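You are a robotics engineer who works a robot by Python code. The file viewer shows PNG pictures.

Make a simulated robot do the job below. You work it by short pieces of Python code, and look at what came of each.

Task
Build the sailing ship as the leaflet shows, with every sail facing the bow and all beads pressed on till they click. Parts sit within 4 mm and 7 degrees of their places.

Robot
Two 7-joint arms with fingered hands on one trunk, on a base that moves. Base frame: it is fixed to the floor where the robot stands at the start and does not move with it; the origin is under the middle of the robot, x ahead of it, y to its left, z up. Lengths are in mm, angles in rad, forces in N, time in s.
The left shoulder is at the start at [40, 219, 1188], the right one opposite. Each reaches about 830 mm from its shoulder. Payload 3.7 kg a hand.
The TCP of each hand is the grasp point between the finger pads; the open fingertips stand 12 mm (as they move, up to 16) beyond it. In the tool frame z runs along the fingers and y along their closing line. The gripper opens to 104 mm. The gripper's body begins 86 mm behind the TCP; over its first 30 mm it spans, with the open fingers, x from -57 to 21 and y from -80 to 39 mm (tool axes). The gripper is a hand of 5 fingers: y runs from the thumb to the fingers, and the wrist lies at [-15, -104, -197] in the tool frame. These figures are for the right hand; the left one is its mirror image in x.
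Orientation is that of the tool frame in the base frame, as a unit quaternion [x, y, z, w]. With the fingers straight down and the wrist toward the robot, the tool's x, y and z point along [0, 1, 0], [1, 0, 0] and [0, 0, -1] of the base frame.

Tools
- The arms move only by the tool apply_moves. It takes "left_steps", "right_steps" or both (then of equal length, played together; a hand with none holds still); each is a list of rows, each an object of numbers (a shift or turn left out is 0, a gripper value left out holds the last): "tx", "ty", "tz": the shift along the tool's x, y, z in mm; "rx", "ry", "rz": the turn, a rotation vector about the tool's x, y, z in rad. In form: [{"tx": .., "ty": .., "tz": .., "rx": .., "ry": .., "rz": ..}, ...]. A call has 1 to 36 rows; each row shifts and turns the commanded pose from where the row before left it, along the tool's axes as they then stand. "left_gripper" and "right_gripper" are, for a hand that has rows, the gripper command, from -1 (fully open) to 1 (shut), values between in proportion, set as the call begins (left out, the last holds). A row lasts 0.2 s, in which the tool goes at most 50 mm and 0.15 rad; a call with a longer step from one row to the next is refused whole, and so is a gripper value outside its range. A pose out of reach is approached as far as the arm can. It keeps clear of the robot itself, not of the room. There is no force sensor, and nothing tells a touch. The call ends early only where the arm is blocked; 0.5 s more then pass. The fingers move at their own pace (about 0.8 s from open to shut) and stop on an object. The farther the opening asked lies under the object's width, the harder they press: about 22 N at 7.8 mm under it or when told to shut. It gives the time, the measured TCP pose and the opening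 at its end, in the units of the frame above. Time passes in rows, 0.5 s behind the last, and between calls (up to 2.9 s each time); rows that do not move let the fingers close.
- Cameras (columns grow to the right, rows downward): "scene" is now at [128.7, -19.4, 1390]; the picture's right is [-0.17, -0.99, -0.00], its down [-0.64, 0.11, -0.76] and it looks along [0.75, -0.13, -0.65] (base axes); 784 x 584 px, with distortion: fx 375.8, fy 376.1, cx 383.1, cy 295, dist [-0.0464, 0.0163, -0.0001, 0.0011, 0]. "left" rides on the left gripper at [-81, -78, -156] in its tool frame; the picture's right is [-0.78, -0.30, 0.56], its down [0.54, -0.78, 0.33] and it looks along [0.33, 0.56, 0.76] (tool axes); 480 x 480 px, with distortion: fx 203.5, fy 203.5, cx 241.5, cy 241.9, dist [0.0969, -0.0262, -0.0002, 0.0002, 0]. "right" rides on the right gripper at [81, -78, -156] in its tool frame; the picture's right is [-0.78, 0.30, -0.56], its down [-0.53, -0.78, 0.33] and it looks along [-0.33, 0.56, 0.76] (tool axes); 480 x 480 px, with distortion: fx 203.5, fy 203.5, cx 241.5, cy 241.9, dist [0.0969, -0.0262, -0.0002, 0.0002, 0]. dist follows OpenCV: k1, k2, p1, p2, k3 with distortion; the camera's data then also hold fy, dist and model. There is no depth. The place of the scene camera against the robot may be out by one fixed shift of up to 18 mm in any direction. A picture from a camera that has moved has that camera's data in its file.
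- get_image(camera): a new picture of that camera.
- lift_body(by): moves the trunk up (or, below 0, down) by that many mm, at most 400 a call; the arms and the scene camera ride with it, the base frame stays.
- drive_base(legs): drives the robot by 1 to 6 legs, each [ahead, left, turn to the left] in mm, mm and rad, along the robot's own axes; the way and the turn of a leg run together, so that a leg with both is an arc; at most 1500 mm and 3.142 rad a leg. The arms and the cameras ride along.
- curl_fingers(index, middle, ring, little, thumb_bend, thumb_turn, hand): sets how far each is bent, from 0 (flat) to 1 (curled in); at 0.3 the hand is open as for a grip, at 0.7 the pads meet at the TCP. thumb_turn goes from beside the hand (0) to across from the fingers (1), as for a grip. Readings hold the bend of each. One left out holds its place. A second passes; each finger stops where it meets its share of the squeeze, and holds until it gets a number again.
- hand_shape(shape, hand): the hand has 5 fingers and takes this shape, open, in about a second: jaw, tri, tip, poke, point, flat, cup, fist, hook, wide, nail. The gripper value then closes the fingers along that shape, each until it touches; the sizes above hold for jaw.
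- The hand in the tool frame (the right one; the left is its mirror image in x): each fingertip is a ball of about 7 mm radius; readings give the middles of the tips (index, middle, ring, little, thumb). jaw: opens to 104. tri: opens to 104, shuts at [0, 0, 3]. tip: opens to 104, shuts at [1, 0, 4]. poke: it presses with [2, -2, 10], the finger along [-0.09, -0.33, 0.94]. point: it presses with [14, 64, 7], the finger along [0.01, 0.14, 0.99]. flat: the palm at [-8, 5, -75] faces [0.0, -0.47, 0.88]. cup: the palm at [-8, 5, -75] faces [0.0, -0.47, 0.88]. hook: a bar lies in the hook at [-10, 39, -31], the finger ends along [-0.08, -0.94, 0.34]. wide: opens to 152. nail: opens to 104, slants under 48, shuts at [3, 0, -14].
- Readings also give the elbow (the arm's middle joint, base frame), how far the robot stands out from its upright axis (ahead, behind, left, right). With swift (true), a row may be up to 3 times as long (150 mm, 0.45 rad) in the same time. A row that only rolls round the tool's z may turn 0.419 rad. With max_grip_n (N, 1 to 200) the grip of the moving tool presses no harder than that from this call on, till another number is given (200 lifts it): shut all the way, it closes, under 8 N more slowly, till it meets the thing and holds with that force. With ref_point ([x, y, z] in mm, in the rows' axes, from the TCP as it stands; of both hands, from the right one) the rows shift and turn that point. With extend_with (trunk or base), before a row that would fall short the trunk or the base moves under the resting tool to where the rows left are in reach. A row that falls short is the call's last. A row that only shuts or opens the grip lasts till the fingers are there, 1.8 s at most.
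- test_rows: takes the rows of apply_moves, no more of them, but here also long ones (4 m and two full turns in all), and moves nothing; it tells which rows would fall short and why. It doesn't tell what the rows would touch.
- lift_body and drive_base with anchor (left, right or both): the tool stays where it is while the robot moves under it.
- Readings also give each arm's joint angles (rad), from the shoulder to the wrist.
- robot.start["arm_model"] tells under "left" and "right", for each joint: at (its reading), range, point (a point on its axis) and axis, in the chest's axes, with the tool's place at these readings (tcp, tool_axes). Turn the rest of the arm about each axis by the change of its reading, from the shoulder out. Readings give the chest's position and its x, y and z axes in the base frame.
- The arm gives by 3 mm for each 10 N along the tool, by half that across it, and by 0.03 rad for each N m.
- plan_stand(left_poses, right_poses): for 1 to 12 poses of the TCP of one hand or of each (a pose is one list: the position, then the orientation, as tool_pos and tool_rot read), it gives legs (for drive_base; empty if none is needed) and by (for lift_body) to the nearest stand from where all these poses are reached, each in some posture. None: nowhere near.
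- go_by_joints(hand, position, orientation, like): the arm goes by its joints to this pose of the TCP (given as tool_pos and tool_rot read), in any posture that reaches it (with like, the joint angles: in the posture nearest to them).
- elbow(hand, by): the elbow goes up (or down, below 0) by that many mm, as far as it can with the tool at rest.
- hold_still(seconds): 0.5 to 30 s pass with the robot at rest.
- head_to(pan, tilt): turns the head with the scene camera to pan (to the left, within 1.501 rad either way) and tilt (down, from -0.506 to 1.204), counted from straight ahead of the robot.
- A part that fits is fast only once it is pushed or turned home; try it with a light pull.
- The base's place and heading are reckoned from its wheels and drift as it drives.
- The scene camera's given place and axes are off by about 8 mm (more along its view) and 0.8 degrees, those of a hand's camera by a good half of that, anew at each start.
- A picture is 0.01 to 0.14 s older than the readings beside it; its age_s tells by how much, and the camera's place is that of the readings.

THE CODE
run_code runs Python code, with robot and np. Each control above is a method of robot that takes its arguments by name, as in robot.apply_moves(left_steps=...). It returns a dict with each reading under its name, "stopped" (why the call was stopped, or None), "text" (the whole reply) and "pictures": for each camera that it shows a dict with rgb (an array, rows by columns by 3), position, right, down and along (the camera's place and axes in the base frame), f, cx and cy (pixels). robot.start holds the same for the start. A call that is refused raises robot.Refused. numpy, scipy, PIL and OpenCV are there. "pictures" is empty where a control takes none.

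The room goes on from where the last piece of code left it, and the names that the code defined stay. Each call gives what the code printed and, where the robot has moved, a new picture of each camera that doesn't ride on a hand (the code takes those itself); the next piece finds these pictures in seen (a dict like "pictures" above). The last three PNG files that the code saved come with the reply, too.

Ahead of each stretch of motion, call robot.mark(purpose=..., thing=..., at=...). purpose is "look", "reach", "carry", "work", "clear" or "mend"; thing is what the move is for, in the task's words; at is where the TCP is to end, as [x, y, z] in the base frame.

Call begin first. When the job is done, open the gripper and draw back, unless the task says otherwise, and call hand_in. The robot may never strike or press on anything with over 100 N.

Request:
begin()

```text
The code runs in /workdir/runs/start0.
time: 0.0
left_tool_pos: [540.2, 88.6, 1141.7]
left_tool_rot: [0.707, 0.707, -0.001, 0.0]
left_width: 103.8
left_shape: jaw
left_bend: [0.3, 0.3, 0.3, 0.3, 0.3, 0.97]
left_fingertips: [[-6.0, 58.1, 2.9], [10.5, 59.1, 3.3], [27.5, 59.9, 0.6], [42.8, 57.3, -19.4], [0.5, -58.8, 1.7]]
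left_joint angles: [1.546, 0.442, -1.03, 1.684, 0.983, -1.81, 1.004]
left_elbow: [332.3, 339.8, 1192.0]
right_tool_pos: [494.6, -309.2, 1096.5]
right_tool_rot: [0.707, 0.707, 0.0, -0.001]
right_width: 103.6
right_shape: jaw
right_bend: [0.3, 0.3, 0.3, 0.3, 0.3, 0.97]
right_fingertips: [[6.6, 57.6, 2.9], [-10.9, 59.5, 4.2], [-27.2, 58.9, 0.3], [-42.6, 57.5, -19.1], [-0.6, -58.9, 2.6]]
right_joint angles: [1.197, 1.063, -0.717, 1.943, -2.007, 1.632, -2.478]
right_elbow: [199.2, -492.1, 1143.3]
trunk travel left (down, up): [-425.0, 46.0]
robot x, y, heading: [3.1, -0.7, 0.002]
stands out: [617.0, 326.0, 413.0, 569.0]
chest position: [3.1, -2.2, 1186.9]
chest axes: [[1.0, 0.0, -0.0026], [0.0, 1.0, 0.0011], [0.0026, -0.0011, 1.0]]
head pan, tilt: [-0.169, 0.702]
at 0 s; pictures: scene
```

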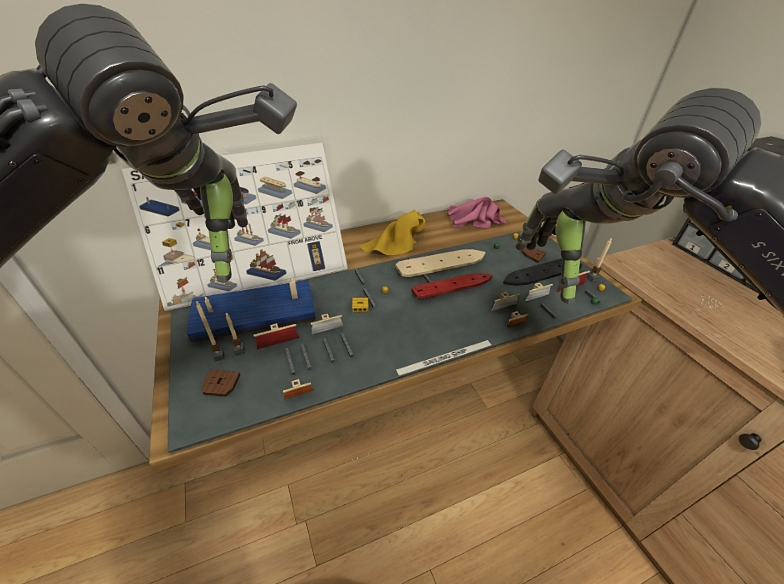

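```python
from PIL import Image
import cv2, os
print(robot.start.keys())
print({k:v for k,v in robot.start.items() if k not in ('pictures','text')})
P={}
for c in ['scene','left','right']:
    r=robot.get_image(camera=c)
    P[c]=r['pictures'][c]
    print(c,{k:v for k,v in P[c].items() if k!='rgb'})
im=Image.fromarray(P['scene']['rgb'])
im.crop((110,120,660,480)).resize((1650,1080),Image.LANCZOS).save('a.png')
Image.fromarray(P['left']['rgb']).resize((1200,1200),Image.LANCZOS).save('b.png')
Image.fromarray(P['right']['rgb']).resize((1200,1200),Image.LANCZOS).save('c.png')
```

```text
dict_keys(['stopped', 'text', 'time', 'left_tool_pos', 'left_tool_rot', 'left_width', 'left_shape', 'left_bend', 'left_fingertips', 'left_joint angles', 'left_elbow', 'right_tool_pos', 'right_tool_rot', 'right_width', 'right_shape', 'right_bend', 'right_fingertips', 'right_joint angles', 'right_elbow', 'trunk travel left (down, up)', 'robot x, y, heading', 'stands out', 'chest position', 'chest axes', 'head pan, tilt', 'pictures', 'arm_model'])
{'stopped': None, 'time': 0.0, 'left_tool_pos': [540.2, 88.6, 1141.7], 'left_tool_rot': [0.707, 0.707, -0.001, 0.0], 'left_width': 103.8, 'left_shape': 'jaw', 'left_bend': [0.3, 0.3, 0.3, 0.3, 0.3, 0.97], 'left_fingertips': [[-6.0, 58.1, 2.9], [10.5, 59.1, 3.3], [27.5, 59.9, 0.6], [42.8, 57.3, -19.4], [0.5, -58.8, 1.7]], 'left_joint angles': [1.546, 0.442, -1.03, 1.684, 0.983, -1.81, 1.004], 'left_elbow': [332.3, 339.8, 1192.0], 'right_tool_pos': [494.6, -309.2, 1096.5], 'right_tool_rot': [0.707, 0.707, 0.0, -0.001], 'right_width': 103.6, 'right_shape': 'jaw', 'right_bend': [0.3, 0.3, 0.3, 0.3, 0.3, 0.97], 'right_fingertips': [[6.6, 57.6, 2.9], [-10.9, 59.5, 4.2], [-27.2, 58.9, 0.3], [-42.6, 57.5, -19.1], [-0.6, -58.9, 2.6]], 'right_joint angles': [1.197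, 1.063, -0.717, 1.943, -2.007, 1.632, -2.478], 'right_elbow': [199.2, -492.1, 1143.3], 'trunk travel left (down, up)': [-425.0, 46.0], 'robot x, y, heading': [3.1, -0.7, 0.002], 'stands out': [617.0, 326.0, 413.0, 569.0], 'chest position': [3.1, -2.2, 1186.9], 'chest axes': [[1.0, 0.0, -0.0026], [0.0, 1.0, 0.0011], [0.0026, -0.0011, 1.0]], 'head pan, tilt': [-0.169, 0.702], 'arm_model': {'left': {'at': [1.54549, 0.44104, -1.02992, 1.68512, 0.98192, -1.81078, 1.00287], 'range': [[-1.15192, 2.96706], [-0.40143, 2.56563], [-2.56563, 2.56563], [0.03491, 2.51327], [-2.86234, 2.86234], [-2.00713, 2.00713], [-3.00197, 3.00197]], 'point': [[36.9, 151.9, 0.5], [36.9, 220.4, 0.5], [123.0, 261.0, -1.5], [331.3, 340.3, 3.9], [375.6, 270.4, 52.1], [429.7, 107.5, 152.9], [463.0, 107.4, 109.1]], 'axis': [[0.0, -1.0, 0.0011], [0.0227, 0.0011, 0.9997], [-0.904, -0.4269, 0.021], [0.2003, -0.4665, -0.8615], [-0.2721, 0.8183, -0.5063], [-0.6715, -0.5383, -0.5092], [-0.6049, 0.0012, 0.7963]], 'slides': [False, False, False, False, False, False, False], 'tcp': [534.9, 92.2, -43.9], 'tool_axes': [[0.0003, 1.0, -0.0013], [1.0, -0.0003, 0.0038], [0.0038, -0.0013, -1.0]]}, 'right': {'at': [1.19695, 1.06238, -0.71698, 1.94238, -2.00713, 1.63258, -2.47767], 'range': [[-1.15192, 2.96706], [-0.40143, 2.56563], [-2.56563, 2.56563], [0.03491, 2.51327], [-2.86234, 2.86234], [-2.00713, 2.00713], [-3.00197, 3.00197]], 'point': [[36.9, -149.3, 0.8], [36.9, -217.9, 0.9], [80.1, -301.0, -15.8], [197.0, -488.6, -44.9], [266.5, -444.9, 4.5], [383.6, -322.3, 108.8], [416.9, -322.3, 65.0]], 'axis': [[0.0, -1.0, 0.0011], [-0.3628, -0.001, -0.9319], [0.4537, -0.8737, -0.1757], [-0.3753, -0.3661, 0.8516], [0.5884, 0.6157, 0.524], [-0.4905, 0.7871, -0.3741], [0.6052, -0.0012, -0.7961]], 'slides': [False, False, False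, False, False, False, False], 'tcp': [488.9, -307.6, -88.0], 'tool_axes': [[0.0001, 1.0, -0.0014], [1.0, -0.0001, 0.0042], [0.0042, -0.0014, -1.0]]}}}
scene {'position': array([ 128.7,  -19.4, 1390. ]), 'right': array([-1.677e-01, -9.858e-01, -6.000e-04]), 'down': array([-0.638 ,  0.109 , -0.7623]), 'along': array([ 0.7515, -0.1274, -0.6473]), 'f': 375.8, 'cx': 383.1, 'cy': 295.0, 'fy': 376.1, 'dist': array([-0.0464,  0.0163, -0.0001,  0.0011,  0.    ]), 'model': 'radial', 'age_s': 0.019}
left {'position': array([ 464.3,    8.3, 1297.8]), 'right': array([-0.2986, -0.776 , -0.5556]), 'down': array([-0.7761,  0.5362, -0.3318]), 'along': array([ 0.5554,  0.3321, -0.7625]), 'f': 203.5, 'cx': 241.5, 'cy': 241.9, 'fy': 203.5, 'dist': array([ 0.0969, -0.0262, -0.0002,  0.0002,  0.    ]), 'model': 'radial', 'age_s': 0.04}
right {'position': array([ 416.2, -227.3, 1252.2]), 'right': array([ 0.2965, -0.7761,  0.5566]), 'down': array([-0.7772, -0.5347, -0.3317]), 'along': array([ 0.555 , -0.3341, -0.7618]), 'f': 203.5, 'cx': 241.5, 'cy': 241.9, 'fy': 203.5, 'dist': array([ 0.0969, -0.0262, -0.0002,  0.0002,  0.    ]), 'model': 'radial', 'age_s': 0.03}
at 0 s; pictures: a.png, b.png, c.png
```

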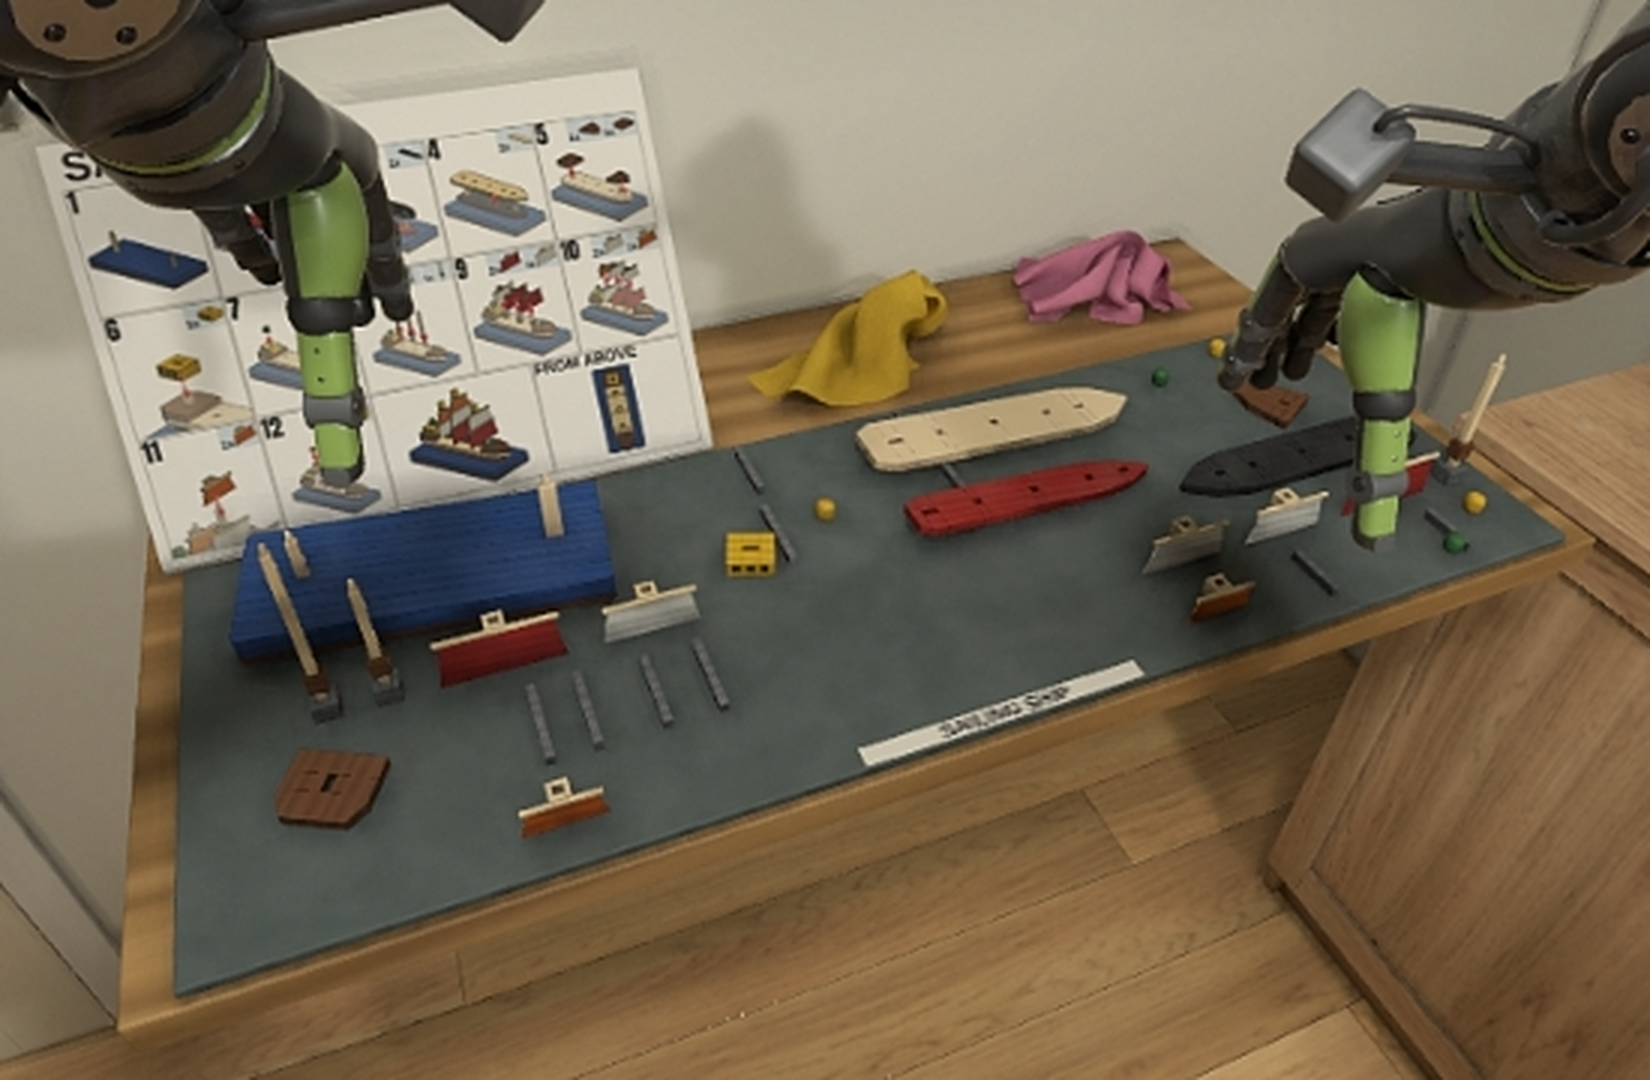

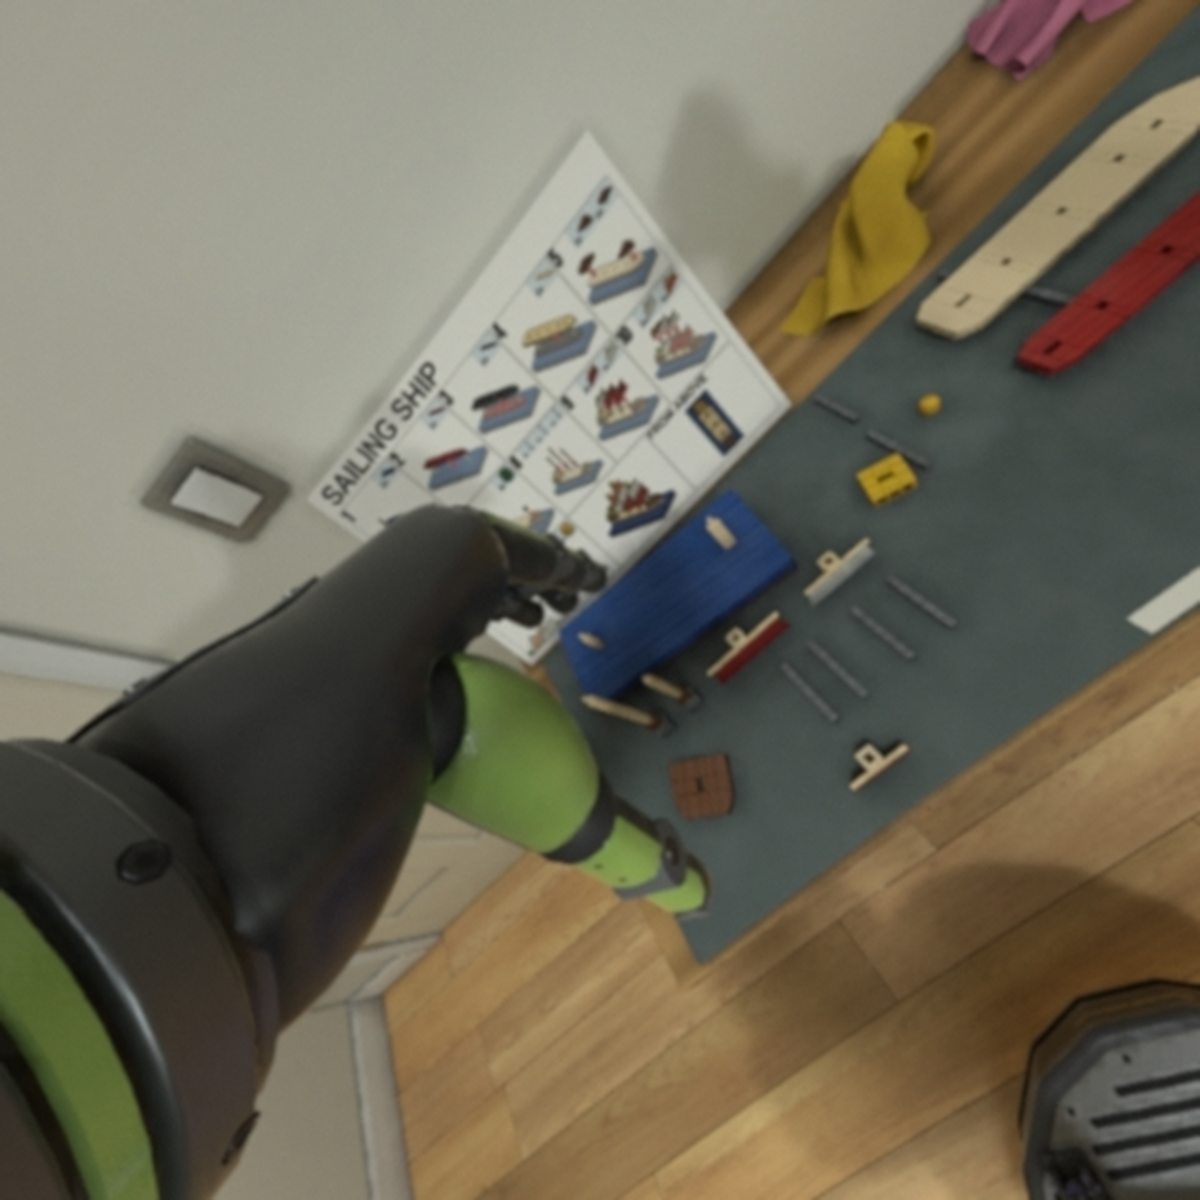

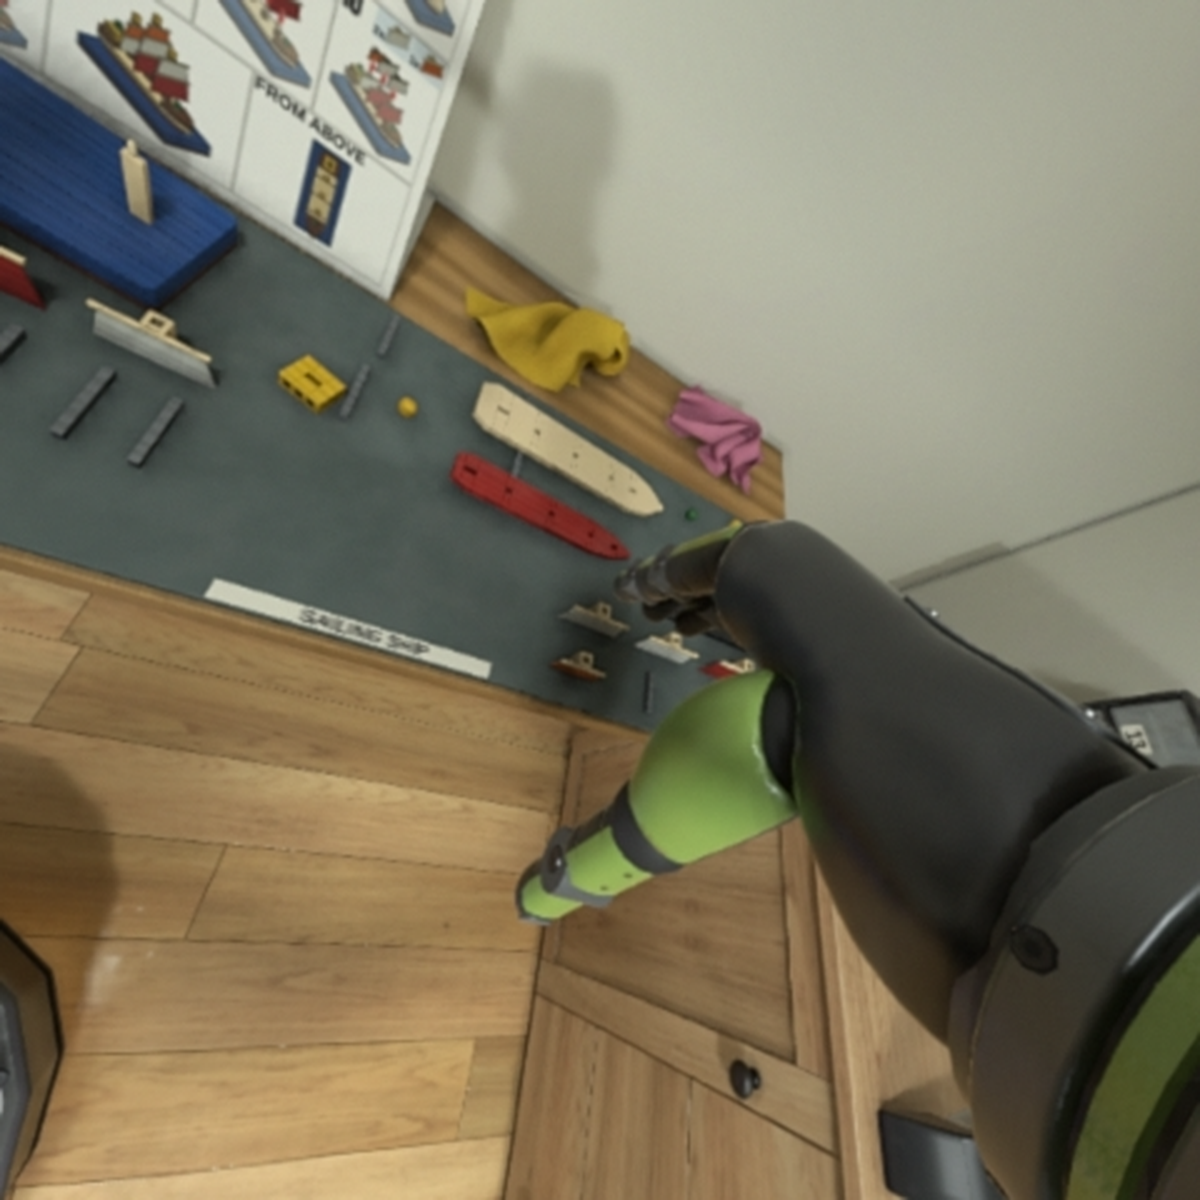

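```python
lib = r'''
import numpy as np, cv2
from PIL import Image, ImageDraw
from scipy.spatial.transform import Rotation as Rot
def K_of(p): return np.array([[p['f'],0,p['cx']],[0,p.get('fy',p['f']),p['cy']],[0,0,1.]])
def R_of(p):
    M=np.array([p['right'],p['down'],p['along']],float)
    u,s,vt=np.linalg.svd(M); return u@vt
def proj(p,X):
    X=np.asarray(X,float); sh=X.shape[:-1]; X=X.reshape(-1,3)
    c=(X-np.asarray(p['position']))@R_of(p).T
    z=np.where(c[:,2]>1e-3,c[:,2],1e-3)
    x=c[:,0]/z; y=c[:,1]/z; r2=x*x+y*y
    k1,k2,p1,p2,k3=p['dist']
    r2c=np.minimum(r2,3.2)
    g=1+k1*r2c+k2*r2c**2+k3*r2c**3
    xd=x*g+2*p1*x*y+p2*(r2+2*x*x); yd=y*g+p1*(r2+2*y*y)+2*p2*x*y
    return np.stack([p['f']*xd+p['cx'],p.get('fy',p['f'])*yd+p['cy']],-1).reshape(*sh,2)
def ray(p,uv):
    u,v=uv
    xd=(u-p['cx'])/p['f']; yd=(v-p['cy'])/p.get('fy',p['f'])
    k1,k2,p1,p2,k3=p['dist']; x,y=xd,yd
    for i in range(40):
        r2=x*x+y*y; g=1+k1*r2+k2*r2**2+k3*r2**3
        x=(xd-2*p1*x*y-p2*(r2+2*x*x))/g; y=(yd-p1*(r2+2*y*y)-2*p2*x*y)/g
    d=R_of(p).T@np.array([x,y,1.]); return d/np.linalg.norm(d)
def onz(p,uv,z):
    d=ray(p,uv); o=np.asarray(p['position']); return o+d*(z-o[2])/d[2]
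def tri(obs):
    A=np.zeros((3,3)); b=np.zeros(3)
    for p,uv in obs:
        d=ray(p,uv); M=np.eye(3)-np.outer(d,d); A+=M; b+=M@np.asarray(p['position'])
    X=np.linalg.solve(A,b)
    return X,[np.round(proj(p,X)-np.array(uv),1) for p,uv in obs]
def warp(p,O,U,V,w,h,s=2.0):
    # plane O + U*col/s + V*row/s
    cc,rr=np.meshgrid(np.arange(int(w*s)),np.arange(int(h*s)))
    X=np.asarray(O,float)+cc[...,None]/s*np.asarray(U,float)+rr[...,None]/s*np.asarray(V,float)
    uv=proj(p,X).astype(np.float32)
    return cv2.remap(p['rgb'],uv[...,0],uv[...,1],cv2.INTER_CUBIC)
def top(p,x0,x1,y0,y1,z,s=2.0,grid=20,gam=1.0):
    # up = +x, left = +y
    im=warp(p,[x1,y1,z],[0,-1,0],[-1,0,0],y1-y0,x1-x0,s)
    if gam!=1: im=(255*(im/255.)**gam).astype(np.uint8)
    im=Image.fromarray(im); d=ImageDraw.Draw(im,'RGBA')
    if grid:
        for x in np.arange(np.ceil(x0/grid)*grid,x1,grid):
            r=(x1-x)*s; d.line([(0,r),(im.width,r)],fill=(0,255,255,50)); d.text((2,r-11),'%d'%x,fill=(0,255,255,255))
        for y in np.arange(np.ceil(y0/grid)*grid,y1,grid):
            c=(y1-y)*s; d.line([(c,0),(c,im.height)],fill=(0,255,255,50)); d.text((c+2,2),'%d'%y,fill=(0,255,255,255))
    return im
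def zoom(p,u0,v0,u1,v1,s=6,grid=10,gam=1.0,pts=None,lines=None):
    # pixel centre (u,v) is drawn at ((u-u0)*s,(v-v0)*s)
    cc,rr=np.meshgrid(np.arange(int((u1-u0)*s)),np.arange(int((v1-v0)*s)))
    im=cv2.remap(p['rgb'],(u0+cc/s).astype(np.float32),(v0+rr/s).astype(np.float32),cv2.INTER_CUBIC)
    if gam!=1: im=(255*(im/255.)**gam).astype(np.uint8)
    im=Image.fromarray(im); d=ImageDraw.Draw(im,'RGBA')
    if grid:
        for u in np.arange(np.ceil(u0/grid)*grid,u1,grid):
            c=(u-u0)*s; d.line([(c,0),(c,im.height)],fill=(0,255,255,40)); d.text((c+2,2),'%d'%u,fill=(0,255,255,255))
        for v in np.arange(np.ceil(v0/grid)*grid,v1,grid):
            r=(v-v0)*s; d.line([(0,r),(im.width,r)],fill=(0,255,255,40)); d.text((2,r+1),'%d'%v,fill=(0,255,255,255))
    if pts is not None:
        for q in proj(p,np.array(pts,float).reshape(-1,3)):
            c,r=(q[0]-u0)*s,(q[1]-v0)*s; d.line([(c-5,r),(c+5,r)],fill=(255,0,255,255)); d.line([(c,r-5),(c,r+5)],fill=(255,0,255,255))
    if lines is not None:
        for L in lines:
            q=proj(p,np.array(L,float)); d.line([((a-u0)*s,(b-v0)*s) for a,b in q],fill=(0,255,0,200))
    return im
'''
open('lib.py','w').write(lib); exec(lib)
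def snap(c,n=6):
    ps=[robot.get_image(camera=c)['pictures'][c] for i in range(n)]
    p=dict(ps[-1]); p['rgb']=np.round(np.mean([q['rgb'] for q in ps],0)).astype(np.uint8); return p
P={c:snap(c) for c in ['scene','left','right']}
P0=dict(P)
S,L,R_=P['scene'],P['left'],P['right']
def sc(x,y): return (110+x/3-0.33,120+y/3-0.33)
def h(x,y): return (x/2.5-0.3,y/2.5-0.3)
print('leaflet BR',tri([(S,sc(712,447)),(L,h(790,403)),(R_,h(388,297))]))
print('label L',tri([(S,sc(865,766)),(L,h(1148,633)),(R_,h(206,597))]))
print('yellow bead',tri([(S,sc(825,509)),(L,h(930,404)),(R_,h(407,407))]))
print('cabin',tri([(S,sc(751,548)),(L,h(886,476)),(R_,h(313,377))]))
print('peg top',tri([(S,sc(547,476)),(L,h(709,516)),(R_,h(131,143))]))
print('leaflet TR',tri([(S,sc(637,69)),(L,h(587,130))]))
print('leaflet TL',tri([(S,sc(38,148)),(L,h(307,497))]))
print('leaflet BL',tri([(S,sc(165,572)),(L,h(527,663))]))
print('mat FL',tri([(S,sc(176,996)),(L,h(702,964))]))
print(robot.get_image(camera='scene').keys())
```

```text
leaflet BR (array([883.64989992, -68.58975964, 834.78338698]), [array([4.8, 0.6]), array([-2.9,  1.8]), array([-1.2, -2. ])])
label L (array([ 541.33614212, -129.48456287,  835.75322432]), [array([6.9, 0.9]), array([-5.2,  1.2]), array([-3.5, -3.5])])
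yellow bead (array([ 770.70447032, -144.02487157,  849.77896713]), [array([5.3, 0.6]), array([-3.5,  2. ]), array([-1.6, -2.6])])
cabin (array([731.58216142, -82.89467587, 853.90348483]), [array([5.4, 0.6]), array([-3.6,  1.8]), array([-1.8, -2.4])])
peg top (array([760.59895906,  54.04174228, 911.83642863]), [array([5. , 1.8]), array([-2.7,  2.4]), array([-0. , -4.3])])
leaflet TR (array([ 845.82267449,  -26.64733698, 1159.13505426]), [array([ 0.1, -0.4]), array([0.1, 0.7])])
leaflet TL (array([ 996.96912591,  407.09225285, 1076.48535934]), [array([1.9, 2.9]), array([-2.7, -1. ])])
leaflet BL (array([804.22931027, 351.68527986, 829.04402983]), [array([3.4, 1.3]), array([-2.3,  0.5])])
mat FL (array([453.68180699, 250.81083705, 839.75482068]), [array([6.5, 0.5]), array([-4.3,  1.7])])
dict_keys(['stopped', 'text', 'taken', 'pictures'])
at 0 s; pictures: none, as the robot has not moved
```

```python
zoom(S,110,130,360,320,s=6,grid=0).save('a.png')
zoom(L,110,40,330,280,s=6,grid=0).rotate(-50,Image.BICUBIC,expand=True).save('b.png')
zoom(R_,0,0,220,170,s=7,grid=0).save('c.png')
```

```text
at 0 s; pictures: a.png, b.png, c.png
```

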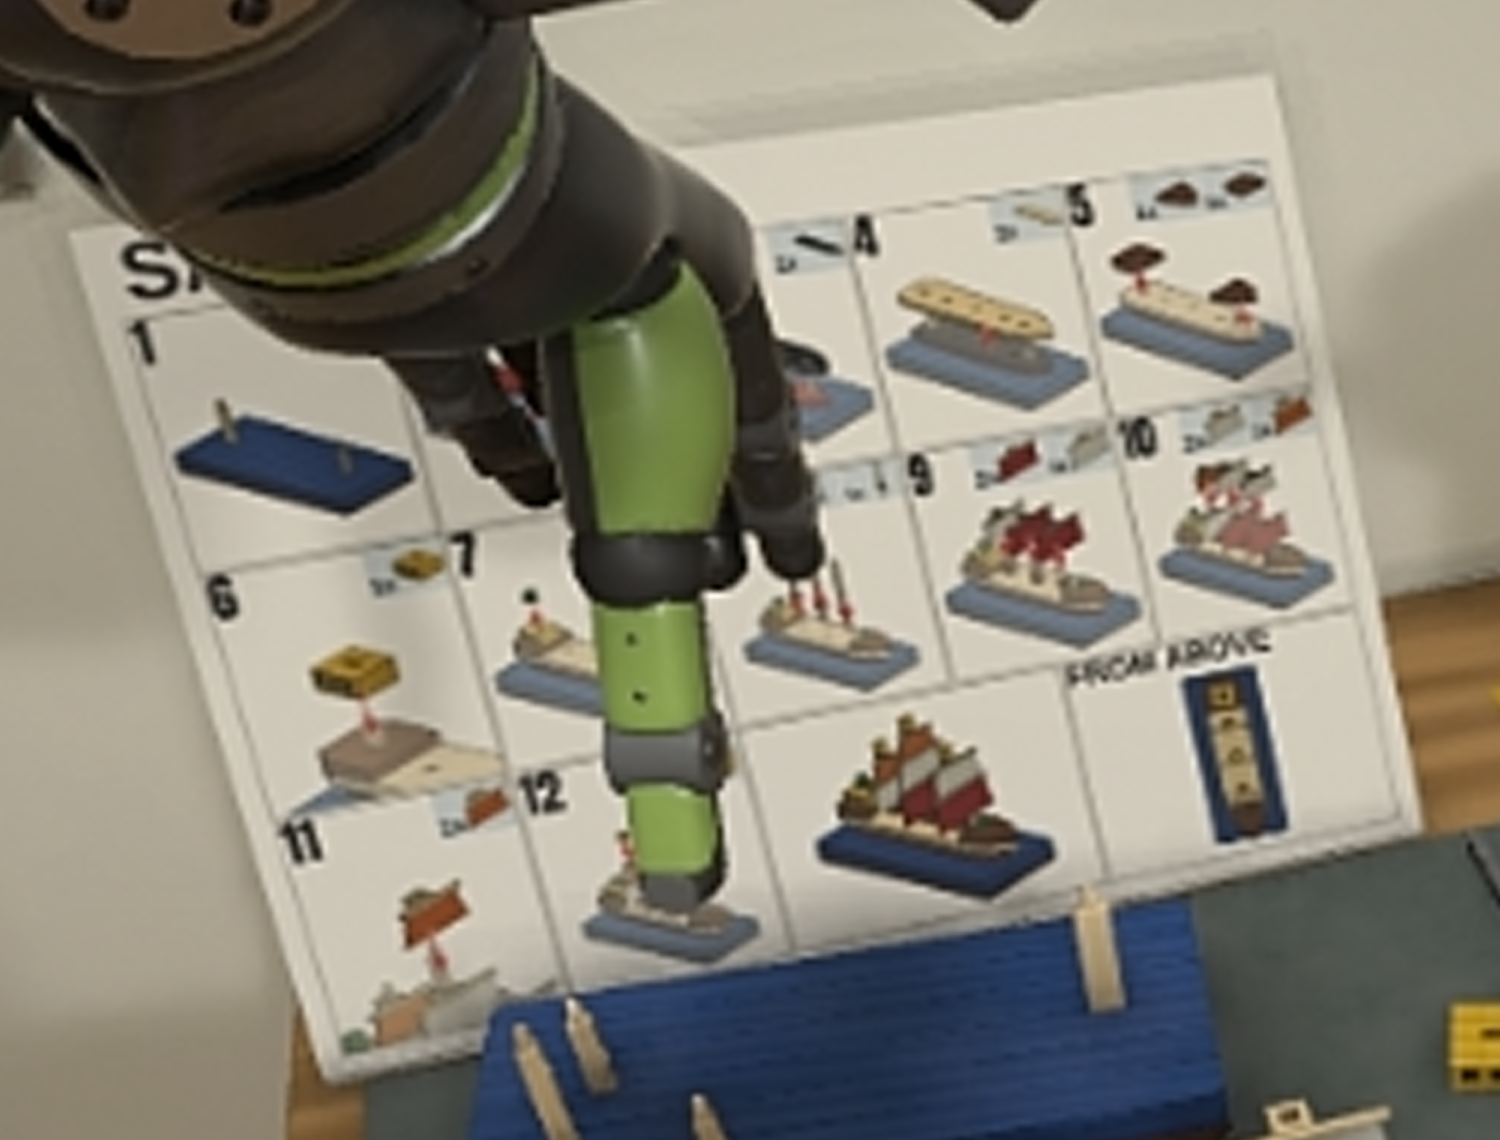

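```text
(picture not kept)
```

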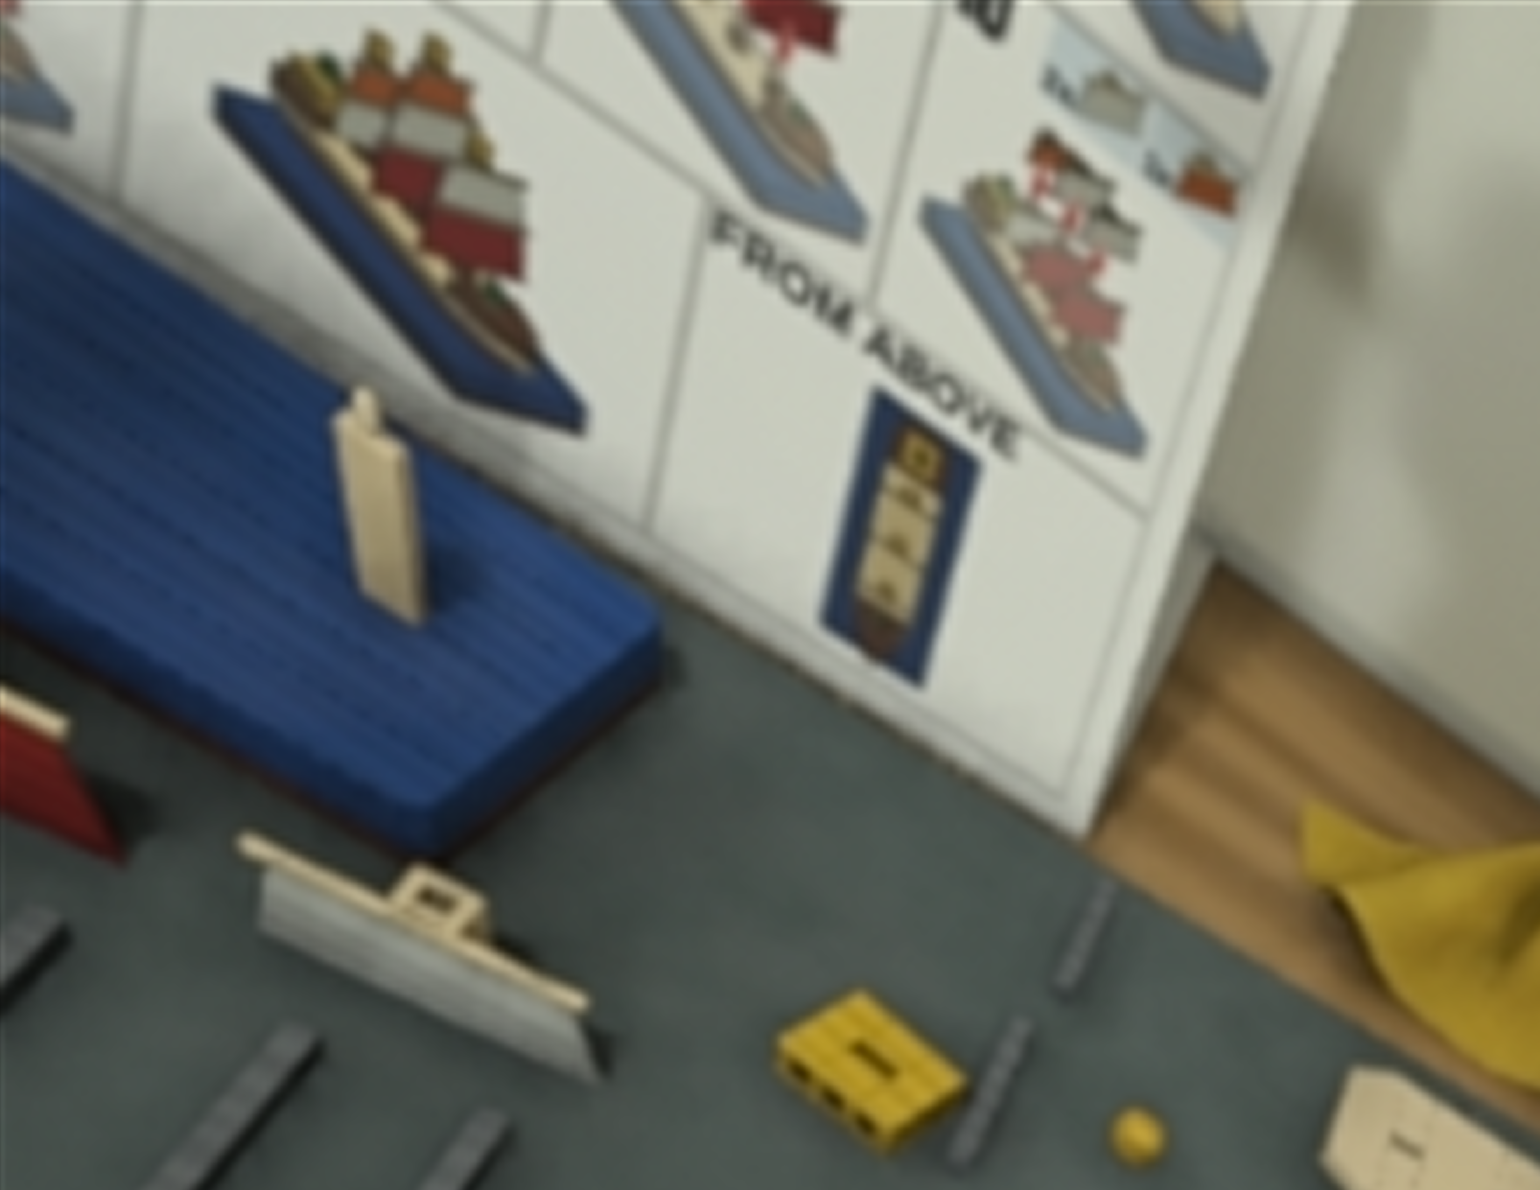

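```python
top(S,400,1050,-850,400,838,s=1.5,grid=50,gam=0.8).save('a.png')
zoom(S,470,200,650,340,s=9,grid=10,gam=0.7).save('b.png')
zoom(S,170,260,400,410,s=7,grid=10,gam=0.7).save('c.png')
```

```text
at 0 s; pictures: a.png, b.png, c.png
```

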